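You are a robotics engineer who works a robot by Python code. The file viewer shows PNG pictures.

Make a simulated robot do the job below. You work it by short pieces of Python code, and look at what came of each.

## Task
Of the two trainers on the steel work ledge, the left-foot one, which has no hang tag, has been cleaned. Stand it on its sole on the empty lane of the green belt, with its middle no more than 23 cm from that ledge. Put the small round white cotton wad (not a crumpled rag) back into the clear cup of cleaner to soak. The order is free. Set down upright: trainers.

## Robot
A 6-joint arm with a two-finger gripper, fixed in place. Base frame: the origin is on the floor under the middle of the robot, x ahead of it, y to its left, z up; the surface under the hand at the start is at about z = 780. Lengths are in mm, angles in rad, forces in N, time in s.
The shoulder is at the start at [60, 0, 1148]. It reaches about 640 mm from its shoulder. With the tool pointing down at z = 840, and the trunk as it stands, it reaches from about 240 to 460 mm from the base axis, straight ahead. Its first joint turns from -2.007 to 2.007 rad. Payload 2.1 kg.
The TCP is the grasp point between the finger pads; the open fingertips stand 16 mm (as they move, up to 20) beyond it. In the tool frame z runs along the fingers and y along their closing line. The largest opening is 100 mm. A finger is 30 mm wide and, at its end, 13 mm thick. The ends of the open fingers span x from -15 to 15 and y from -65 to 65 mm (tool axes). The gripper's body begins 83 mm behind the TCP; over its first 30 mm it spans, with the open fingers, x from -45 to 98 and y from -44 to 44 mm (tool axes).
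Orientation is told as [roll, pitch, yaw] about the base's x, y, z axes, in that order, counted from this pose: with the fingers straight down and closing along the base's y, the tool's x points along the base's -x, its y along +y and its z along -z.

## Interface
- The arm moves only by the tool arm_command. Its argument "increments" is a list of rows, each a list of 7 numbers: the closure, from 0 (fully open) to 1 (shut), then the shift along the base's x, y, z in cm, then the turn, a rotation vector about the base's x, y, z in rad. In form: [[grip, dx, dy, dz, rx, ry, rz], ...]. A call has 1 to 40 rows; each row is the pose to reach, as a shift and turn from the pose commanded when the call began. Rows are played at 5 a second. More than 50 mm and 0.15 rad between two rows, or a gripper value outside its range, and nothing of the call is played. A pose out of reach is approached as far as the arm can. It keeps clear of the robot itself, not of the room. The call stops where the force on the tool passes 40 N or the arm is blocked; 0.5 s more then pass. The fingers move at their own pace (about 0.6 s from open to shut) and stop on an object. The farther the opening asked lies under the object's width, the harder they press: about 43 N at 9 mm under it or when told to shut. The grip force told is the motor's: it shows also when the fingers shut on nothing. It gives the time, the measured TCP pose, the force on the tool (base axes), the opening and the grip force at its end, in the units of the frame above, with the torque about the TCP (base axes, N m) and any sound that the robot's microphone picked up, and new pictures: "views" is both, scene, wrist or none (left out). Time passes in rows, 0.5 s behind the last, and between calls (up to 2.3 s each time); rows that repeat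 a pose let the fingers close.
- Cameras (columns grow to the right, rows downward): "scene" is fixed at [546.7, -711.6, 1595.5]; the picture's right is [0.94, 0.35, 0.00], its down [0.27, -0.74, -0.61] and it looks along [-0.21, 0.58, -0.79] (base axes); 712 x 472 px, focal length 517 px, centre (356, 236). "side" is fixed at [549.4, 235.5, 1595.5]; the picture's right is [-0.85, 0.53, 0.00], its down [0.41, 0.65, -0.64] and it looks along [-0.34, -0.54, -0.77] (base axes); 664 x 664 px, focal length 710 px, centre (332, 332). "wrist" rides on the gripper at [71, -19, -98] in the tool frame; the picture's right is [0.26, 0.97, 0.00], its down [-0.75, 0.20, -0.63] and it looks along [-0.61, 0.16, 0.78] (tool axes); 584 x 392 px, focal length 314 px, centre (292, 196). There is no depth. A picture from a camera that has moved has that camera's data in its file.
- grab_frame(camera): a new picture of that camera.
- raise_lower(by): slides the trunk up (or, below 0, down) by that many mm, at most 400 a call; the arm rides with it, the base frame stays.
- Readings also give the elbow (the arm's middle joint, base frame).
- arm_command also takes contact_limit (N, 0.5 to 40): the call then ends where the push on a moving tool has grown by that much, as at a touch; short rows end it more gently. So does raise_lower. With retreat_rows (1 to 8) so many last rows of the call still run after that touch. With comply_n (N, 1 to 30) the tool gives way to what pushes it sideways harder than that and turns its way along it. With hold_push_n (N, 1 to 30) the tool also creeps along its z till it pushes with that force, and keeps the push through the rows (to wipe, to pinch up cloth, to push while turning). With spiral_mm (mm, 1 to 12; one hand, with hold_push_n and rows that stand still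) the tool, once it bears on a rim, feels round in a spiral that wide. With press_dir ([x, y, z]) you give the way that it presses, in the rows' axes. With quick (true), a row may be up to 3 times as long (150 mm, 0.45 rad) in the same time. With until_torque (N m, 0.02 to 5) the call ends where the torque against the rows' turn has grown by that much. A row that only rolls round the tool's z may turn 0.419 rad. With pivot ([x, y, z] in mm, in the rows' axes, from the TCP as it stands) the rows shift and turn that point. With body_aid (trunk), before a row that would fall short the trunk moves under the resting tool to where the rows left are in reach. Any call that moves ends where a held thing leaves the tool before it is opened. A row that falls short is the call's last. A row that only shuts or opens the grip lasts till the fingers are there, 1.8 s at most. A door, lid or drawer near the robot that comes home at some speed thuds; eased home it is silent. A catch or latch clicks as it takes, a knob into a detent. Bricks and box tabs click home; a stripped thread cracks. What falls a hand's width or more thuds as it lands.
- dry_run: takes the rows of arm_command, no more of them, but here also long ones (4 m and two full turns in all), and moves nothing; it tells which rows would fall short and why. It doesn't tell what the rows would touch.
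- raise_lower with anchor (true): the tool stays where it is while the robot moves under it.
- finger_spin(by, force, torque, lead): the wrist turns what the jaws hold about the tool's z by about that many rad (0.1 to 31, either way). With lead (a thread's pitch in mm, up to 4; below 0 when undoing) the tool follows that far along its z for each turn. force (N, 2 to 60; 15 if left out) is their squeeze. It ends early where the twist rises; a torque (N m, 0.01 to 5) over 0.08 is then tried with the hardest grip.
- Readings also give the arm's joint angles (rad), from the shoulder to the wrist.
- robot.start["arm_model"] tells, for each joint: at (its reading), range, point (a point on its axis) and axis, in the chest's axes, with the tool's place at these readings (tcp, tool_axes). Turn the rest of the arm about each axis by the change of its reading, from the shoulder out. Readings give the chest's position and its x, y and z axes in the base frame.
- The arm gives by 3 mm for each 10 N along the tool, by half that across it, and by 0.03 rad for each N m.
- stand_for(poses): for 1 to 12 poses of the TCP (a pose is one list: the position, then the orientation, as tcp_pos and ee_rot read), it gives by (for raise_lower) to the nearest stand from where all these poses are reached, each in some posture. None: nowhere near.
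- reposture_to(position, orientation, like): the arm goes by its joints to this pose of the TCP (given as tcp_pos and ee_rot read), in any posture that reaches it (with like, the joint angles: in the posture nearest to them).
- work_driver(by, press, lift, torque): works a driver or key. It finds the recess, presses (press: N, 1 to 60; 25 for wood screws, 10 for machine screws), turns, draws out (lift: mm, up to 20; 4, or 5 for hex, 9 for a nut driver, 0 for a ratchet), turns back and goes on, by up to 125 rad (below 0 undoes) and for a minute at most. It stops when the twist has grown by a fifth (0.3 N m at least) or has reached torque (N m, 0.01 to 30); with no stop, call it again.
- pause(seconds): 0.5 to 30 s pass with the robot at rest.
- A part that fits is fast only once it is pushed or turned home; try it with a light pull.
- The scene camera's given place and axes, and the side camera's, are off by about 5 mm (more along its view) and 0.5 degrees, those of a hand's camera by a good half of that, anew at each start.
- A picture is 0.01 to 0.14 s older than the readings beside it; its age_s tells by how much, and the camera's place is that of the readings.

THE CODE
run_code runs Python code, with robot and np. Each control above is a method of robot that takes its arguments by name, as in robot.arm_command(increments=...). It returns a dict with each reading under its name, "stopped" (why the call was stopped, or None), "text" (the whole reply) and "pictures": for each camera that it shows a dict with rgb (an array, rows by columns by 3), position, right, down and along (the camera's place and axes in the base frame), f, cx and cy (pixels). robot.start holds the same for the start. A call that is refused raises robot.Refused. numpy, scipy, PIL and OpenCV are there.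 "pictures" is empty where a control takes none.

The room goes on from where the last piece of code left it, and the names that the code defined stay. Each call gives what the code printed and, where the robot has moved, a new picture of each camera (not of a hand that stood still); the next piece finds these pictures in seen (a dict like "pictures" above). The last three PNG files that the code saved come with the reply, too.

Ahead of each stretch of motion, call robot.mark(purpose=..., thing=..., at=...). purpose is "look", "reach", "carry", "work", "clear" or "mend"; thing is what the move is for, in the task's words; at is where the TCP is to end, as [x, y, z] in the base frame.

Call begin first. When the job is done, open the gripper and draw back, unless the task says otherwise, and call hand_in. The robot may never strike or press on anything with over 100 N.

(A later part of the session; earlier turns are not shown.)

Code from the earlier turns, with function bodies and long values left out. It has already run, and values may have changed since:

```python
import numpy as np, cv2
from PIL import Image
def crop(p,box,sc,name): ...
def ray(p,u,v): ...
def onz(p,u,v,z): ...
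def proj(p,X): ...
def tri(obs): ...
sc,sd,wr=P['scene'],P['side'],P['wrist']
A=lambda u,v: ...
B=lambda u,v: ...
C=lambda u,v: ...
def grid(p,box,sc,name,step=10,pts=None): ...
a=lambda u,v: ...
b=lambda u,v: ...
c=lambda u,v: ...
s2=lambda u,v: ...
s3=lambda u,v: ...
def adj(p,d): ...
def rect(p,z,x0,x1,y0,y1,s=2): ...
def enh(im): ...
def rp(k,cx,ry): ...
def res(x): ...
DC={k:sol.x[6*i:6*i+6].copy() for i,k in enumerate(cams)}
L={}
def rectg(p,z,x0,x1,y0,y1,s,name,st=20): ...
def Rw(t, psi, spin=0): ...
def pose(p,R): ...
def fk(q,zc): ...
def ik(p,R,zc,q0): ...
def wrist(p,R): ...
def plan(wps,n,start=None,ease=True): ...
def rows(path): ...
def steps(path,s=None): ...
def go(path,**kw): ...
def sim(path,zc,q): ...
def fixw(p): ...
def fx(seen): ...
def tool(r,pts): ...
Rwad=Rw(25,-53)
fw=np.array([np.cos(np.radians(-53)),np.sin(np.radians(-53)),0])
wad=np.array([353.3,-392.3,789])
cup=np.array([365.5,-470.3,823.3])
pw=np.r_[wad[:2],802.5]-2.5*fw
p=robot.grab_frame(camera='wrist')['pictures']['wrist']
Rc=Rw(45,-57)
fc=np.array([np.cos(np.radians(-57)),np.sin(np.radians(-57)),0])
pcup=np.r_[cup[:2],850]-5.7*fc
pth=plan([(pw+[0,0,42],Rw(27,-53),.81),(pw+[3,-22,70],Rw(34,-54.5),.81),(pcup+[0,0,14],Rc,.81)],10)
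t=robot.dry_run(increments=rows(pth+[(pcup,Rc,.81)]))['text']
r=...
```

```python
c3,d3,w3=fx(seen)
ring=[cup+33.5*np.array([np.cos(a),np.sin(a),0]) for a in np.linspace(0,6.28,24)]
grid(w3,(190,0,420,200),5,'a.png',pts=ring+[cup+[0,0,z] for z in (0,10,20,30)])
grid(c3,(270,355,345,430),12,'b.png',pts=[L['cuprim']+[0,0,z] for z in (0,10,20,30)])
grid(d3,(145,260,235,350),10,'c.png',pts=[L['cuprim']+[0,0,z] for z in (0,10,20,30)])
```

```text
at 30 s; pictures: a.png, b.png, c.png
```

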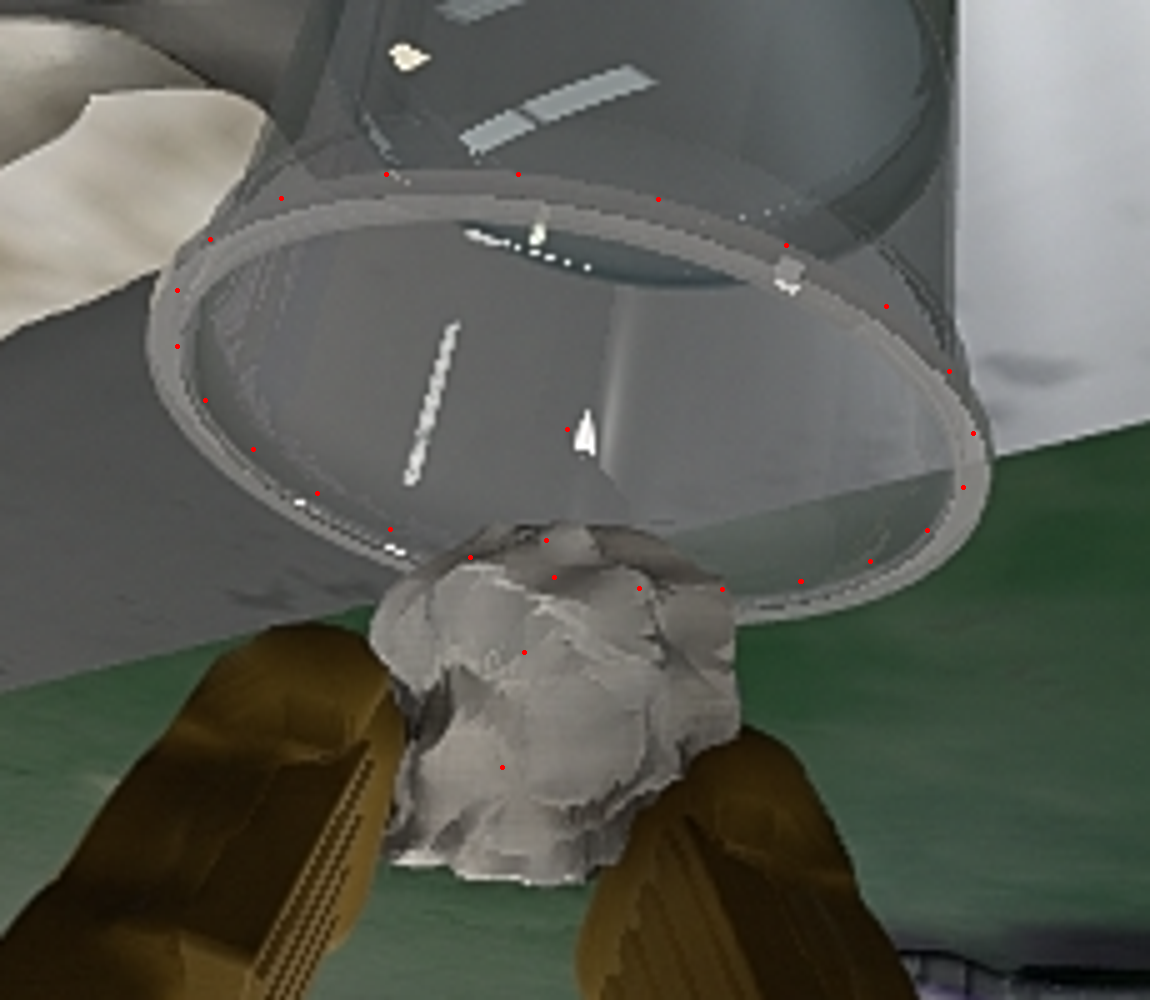

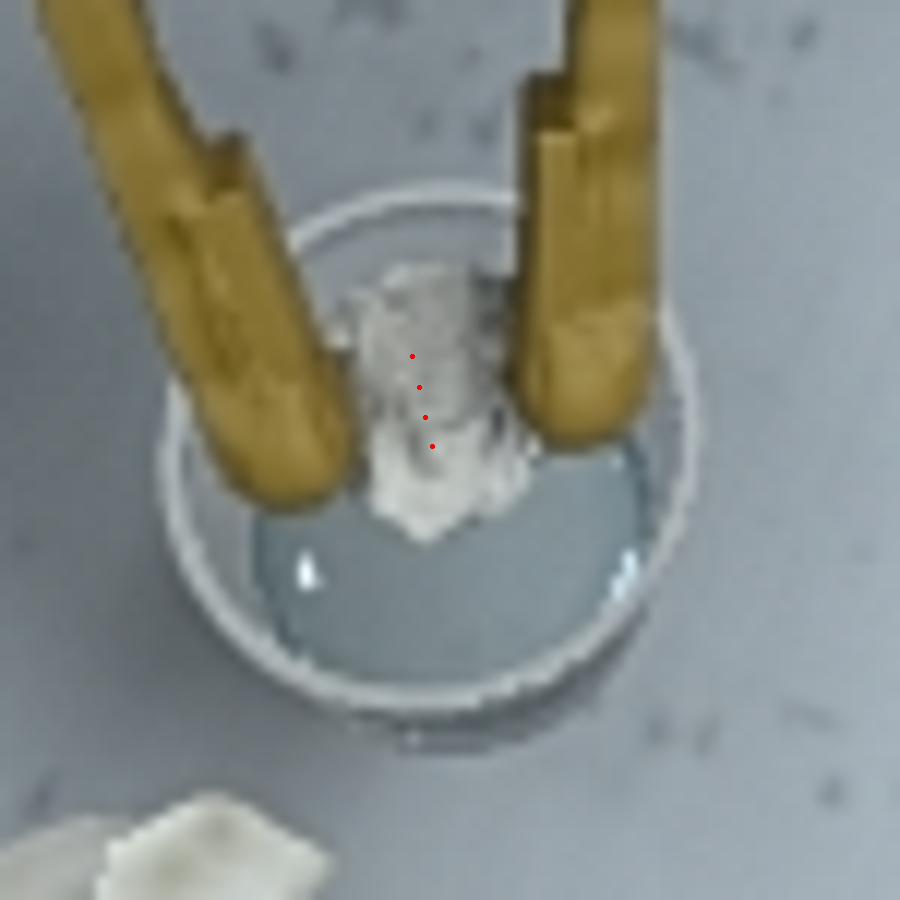

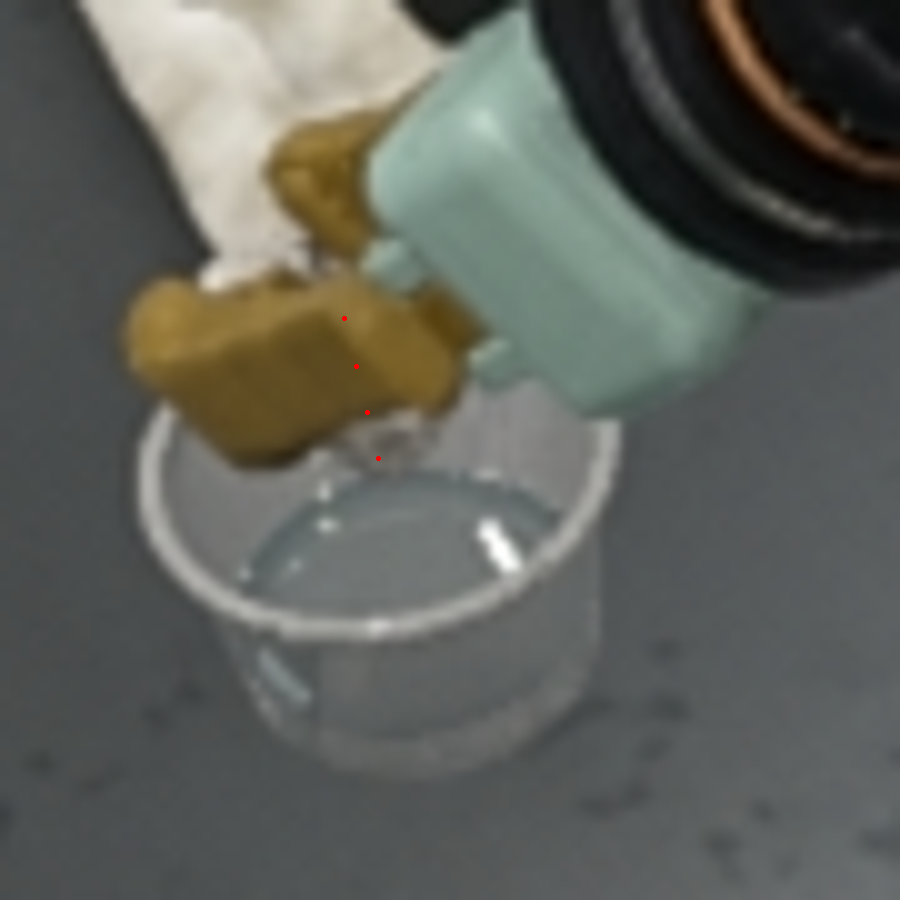

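```python
pd=pcup+[-2.3,-0.8,-1.5]
robot.mark(purpose='carry',thing='cotton wad',at=pd.round(0).tolist())
r=go(plan([(pd,Rc,.81)],3))
if not r['stopped']:
    pe=pd-70*fc+[0,0,105]
    robot.mark(purpose='clear',thing='cotton wad',at=pe.round(0).tolist())
    r=go([(pd,Rc,.64),(pd,Rc,.45)])
```

```text
time: 31.4
tcp_pos: [360.8, -466.6, 850.2]
ee_rot: [-0.002, -0.784, -1.001]
force: [-0.2, 0.0, 0.2]
ft_torque: [-0.01, 0.01, 0.0]
grip_width: 19.0
grasp_force: 1.1
joint angles: [0.997, 1.086, 0.0, 0.969, -0.014, 0.302, 0.016]
elbow: [174.9, -175.5, 1072.2]
joints allow a turn about the tool's z of: [2.967, -2.967]
trunk travel left (down, up): [-633.0, 357.0]
chest position: [0.1, -1.0, 998.2]
chest axes: [[1.0, 0.0, -0.0001], [0.0, 1.0, 0.0], [0.0001, 0.0, 1.0]]
time: 32.6
tcp_pos: [361.0, -466.6, 850.0]
ee_rot: [-0.002, -0.784, -1.001]
force: [0.3, -0.4, -0.7]
mean force: [0.2, 0.0, -0.22]
ft_torque: [0.0, -0.01, 0.02]
grip_width: 54.9
grasp_force: 0.1
joint angles: [0.997, 1.087, 0.0, 0.967, -0.014, 0.302, 0.016]
elbow: [173.7, -173.6, 1071.1]
joints allow a turn about the tool's z of: [2.967, -2.967]
trunk travel left (down, up): [-633.0, 357.0]
chest position: [0.1, -1.0, 998.2]
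chest axes: [[1.0, 0.0, 0.0], [0.0, 1.0, 0.0], [0.0, 0.0, 1.0]]
at 33 s; pictures: scene, wrist, side
```

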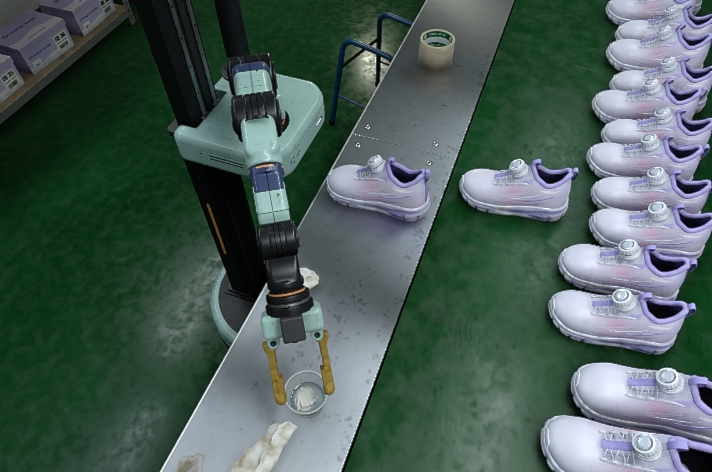

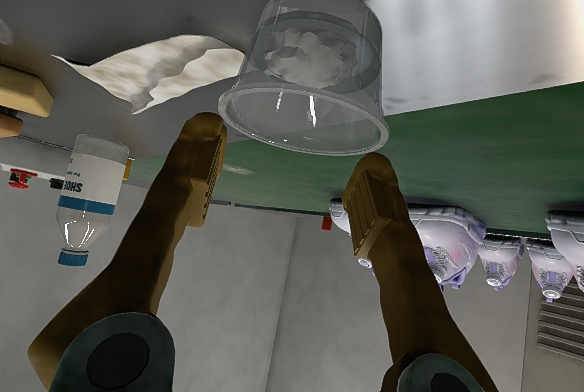

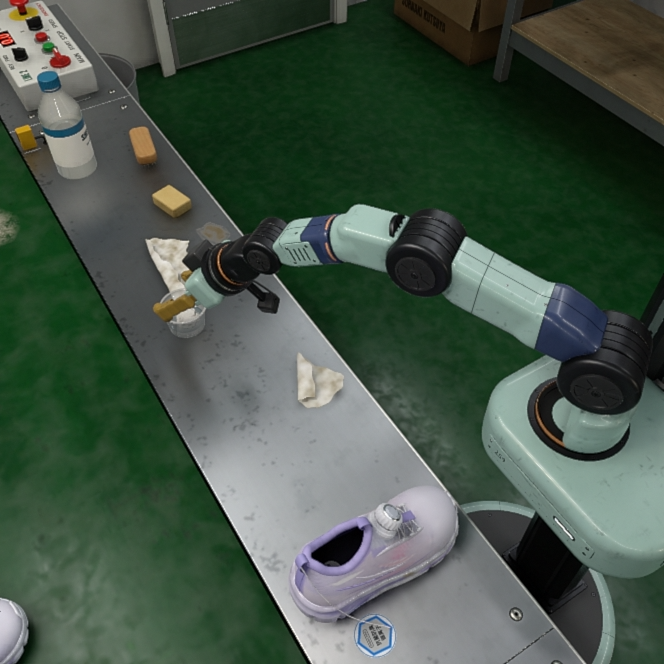

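```python
pe=pd-95*fc+[0,0,125]
robot.mark(purpose='clear',thing='cotton wad',at=pe.round(0).tolist())
pth=plan([(pd-15*fc+[0,0,35],Rc,.4),(pe,Rc,0)],7)
t=robot.dry_run(increments=rows(pth))['text'];print(t,steps(pth))
if 'every row' in t: r=go(pth)
ps_=robot.grab_frame(camera='scene')['pictures']['scene'];pd_=robot.grab_frame(camera='side')['pictures']['side']
rectg(adj(ps_,DC['sc']),800,180,860,-160,260,1.6,'a.png',50)
Image.fromarray(np.hstack([cv2.resize(sd['rgb'][270:360,140:230],None,fx=6,fy=6,interpolation=cv2.INTER_CUBIC),cv2.resize(pd_['rgb'][270:360,140:230],None,fx=6,fy=6,interpolation=cv2.INTER_CUBIC)])).save('b.png')
Image.fromarray(np.clip(np.abs(ps_['rgb'].astype(int)-sc['rgb'])*3,0,255).astype('u1')).save('c.png')
```

```text
every row is in reach (np.float64(34.2), 0.0)
time: 35.5
tcp_pos: [310.4, -387.0, 974.4]
ee_rot: [0.004, -0.785, -1.003]
force: [-0.5, -0.2, 0.7]
ft_torque: [0.01, -0.01, -0.01]
grip_width: 100.1
grasp_force: 0.0
joint angles: [0.995, 0.387, 0.0, 1.62, -0.007, 0.351, 0.012]
elbow: [121.9, -92.2, 1188.7]
joints allow a turn about the tool's z of: [2.967, -2.967]
trunk travel left (down, up): [-633.0, 357.0]
chest position: [0.1, -1.0, 998.2]
chest axes: [[1.0, 0.0, 0.0], [0.0, 1.0, 0.0], [0.0, 0.0, 1.0]]
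at 36 s; pictures: scene, wrist, side, a.png, b.png, c.png
```

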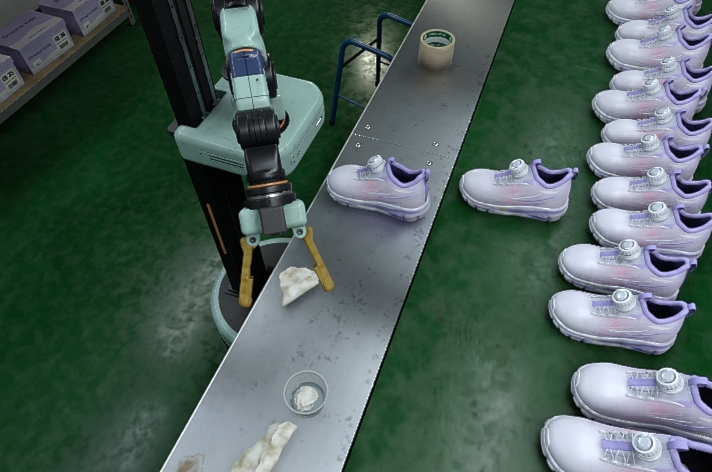

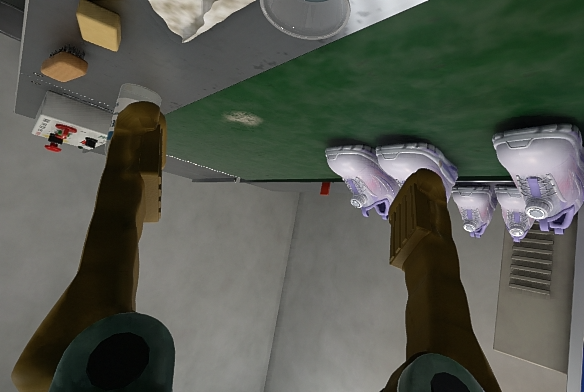

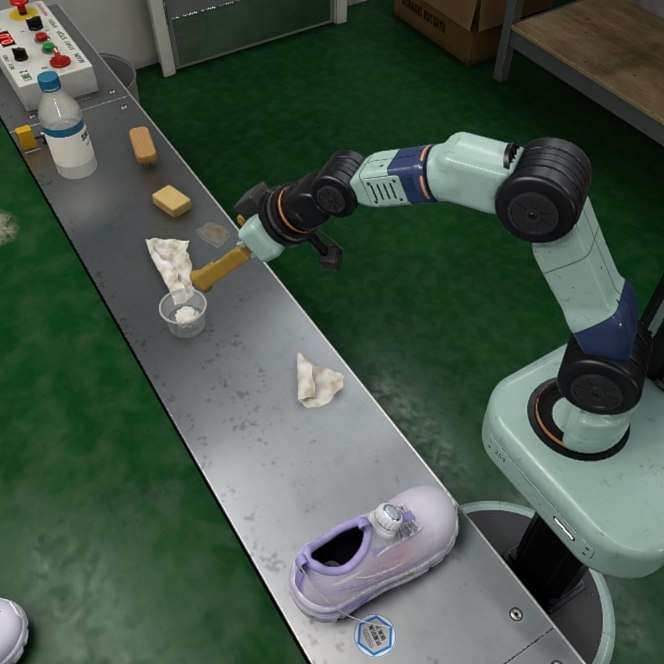

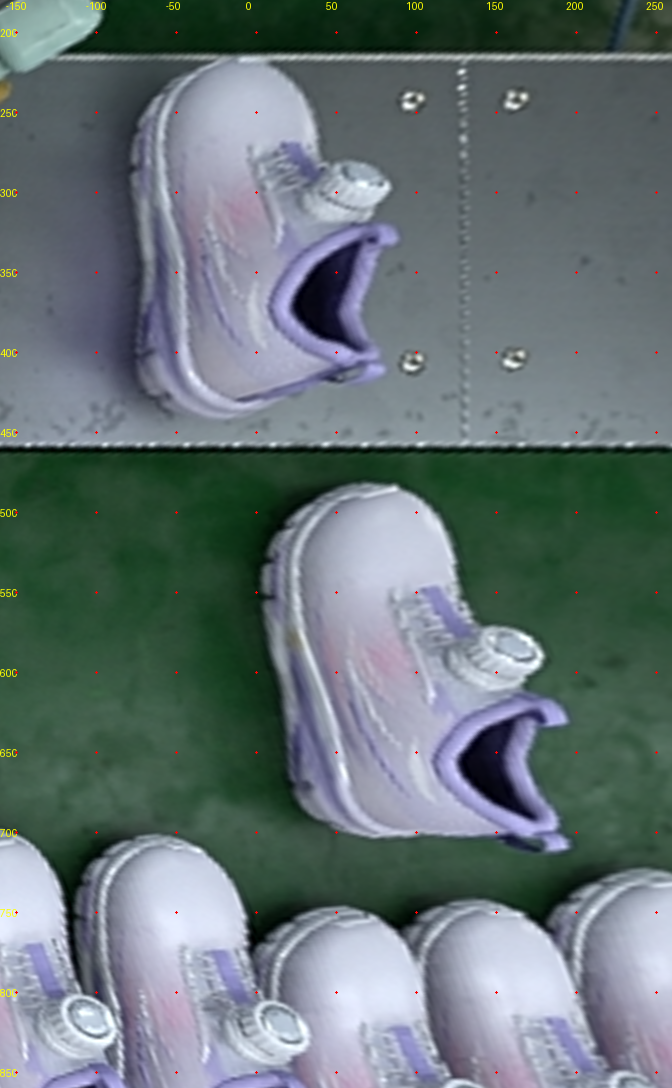

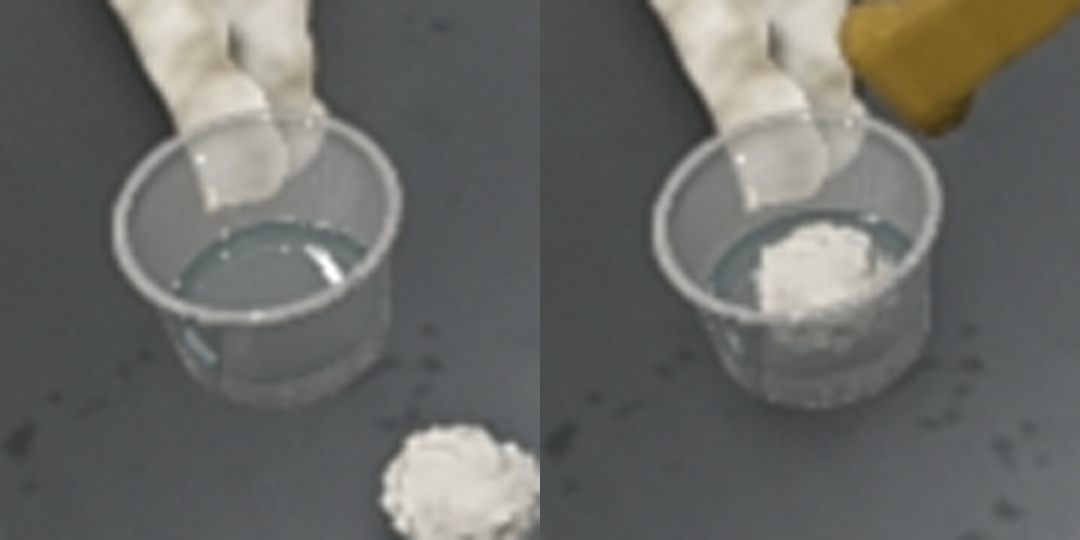

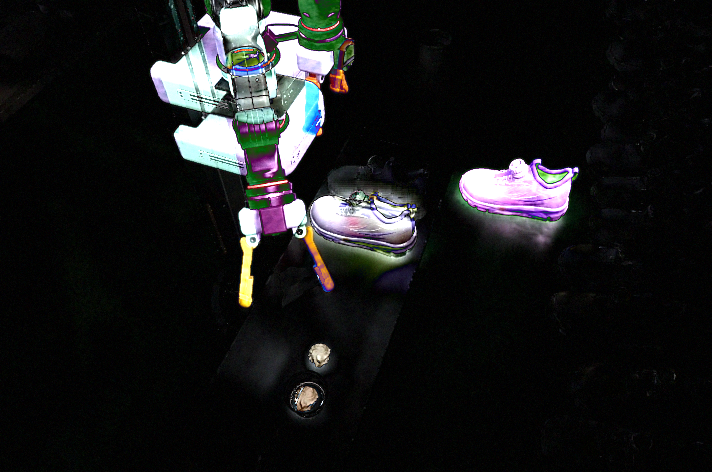

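Request:
hand_in()

```text
Handed in.
```

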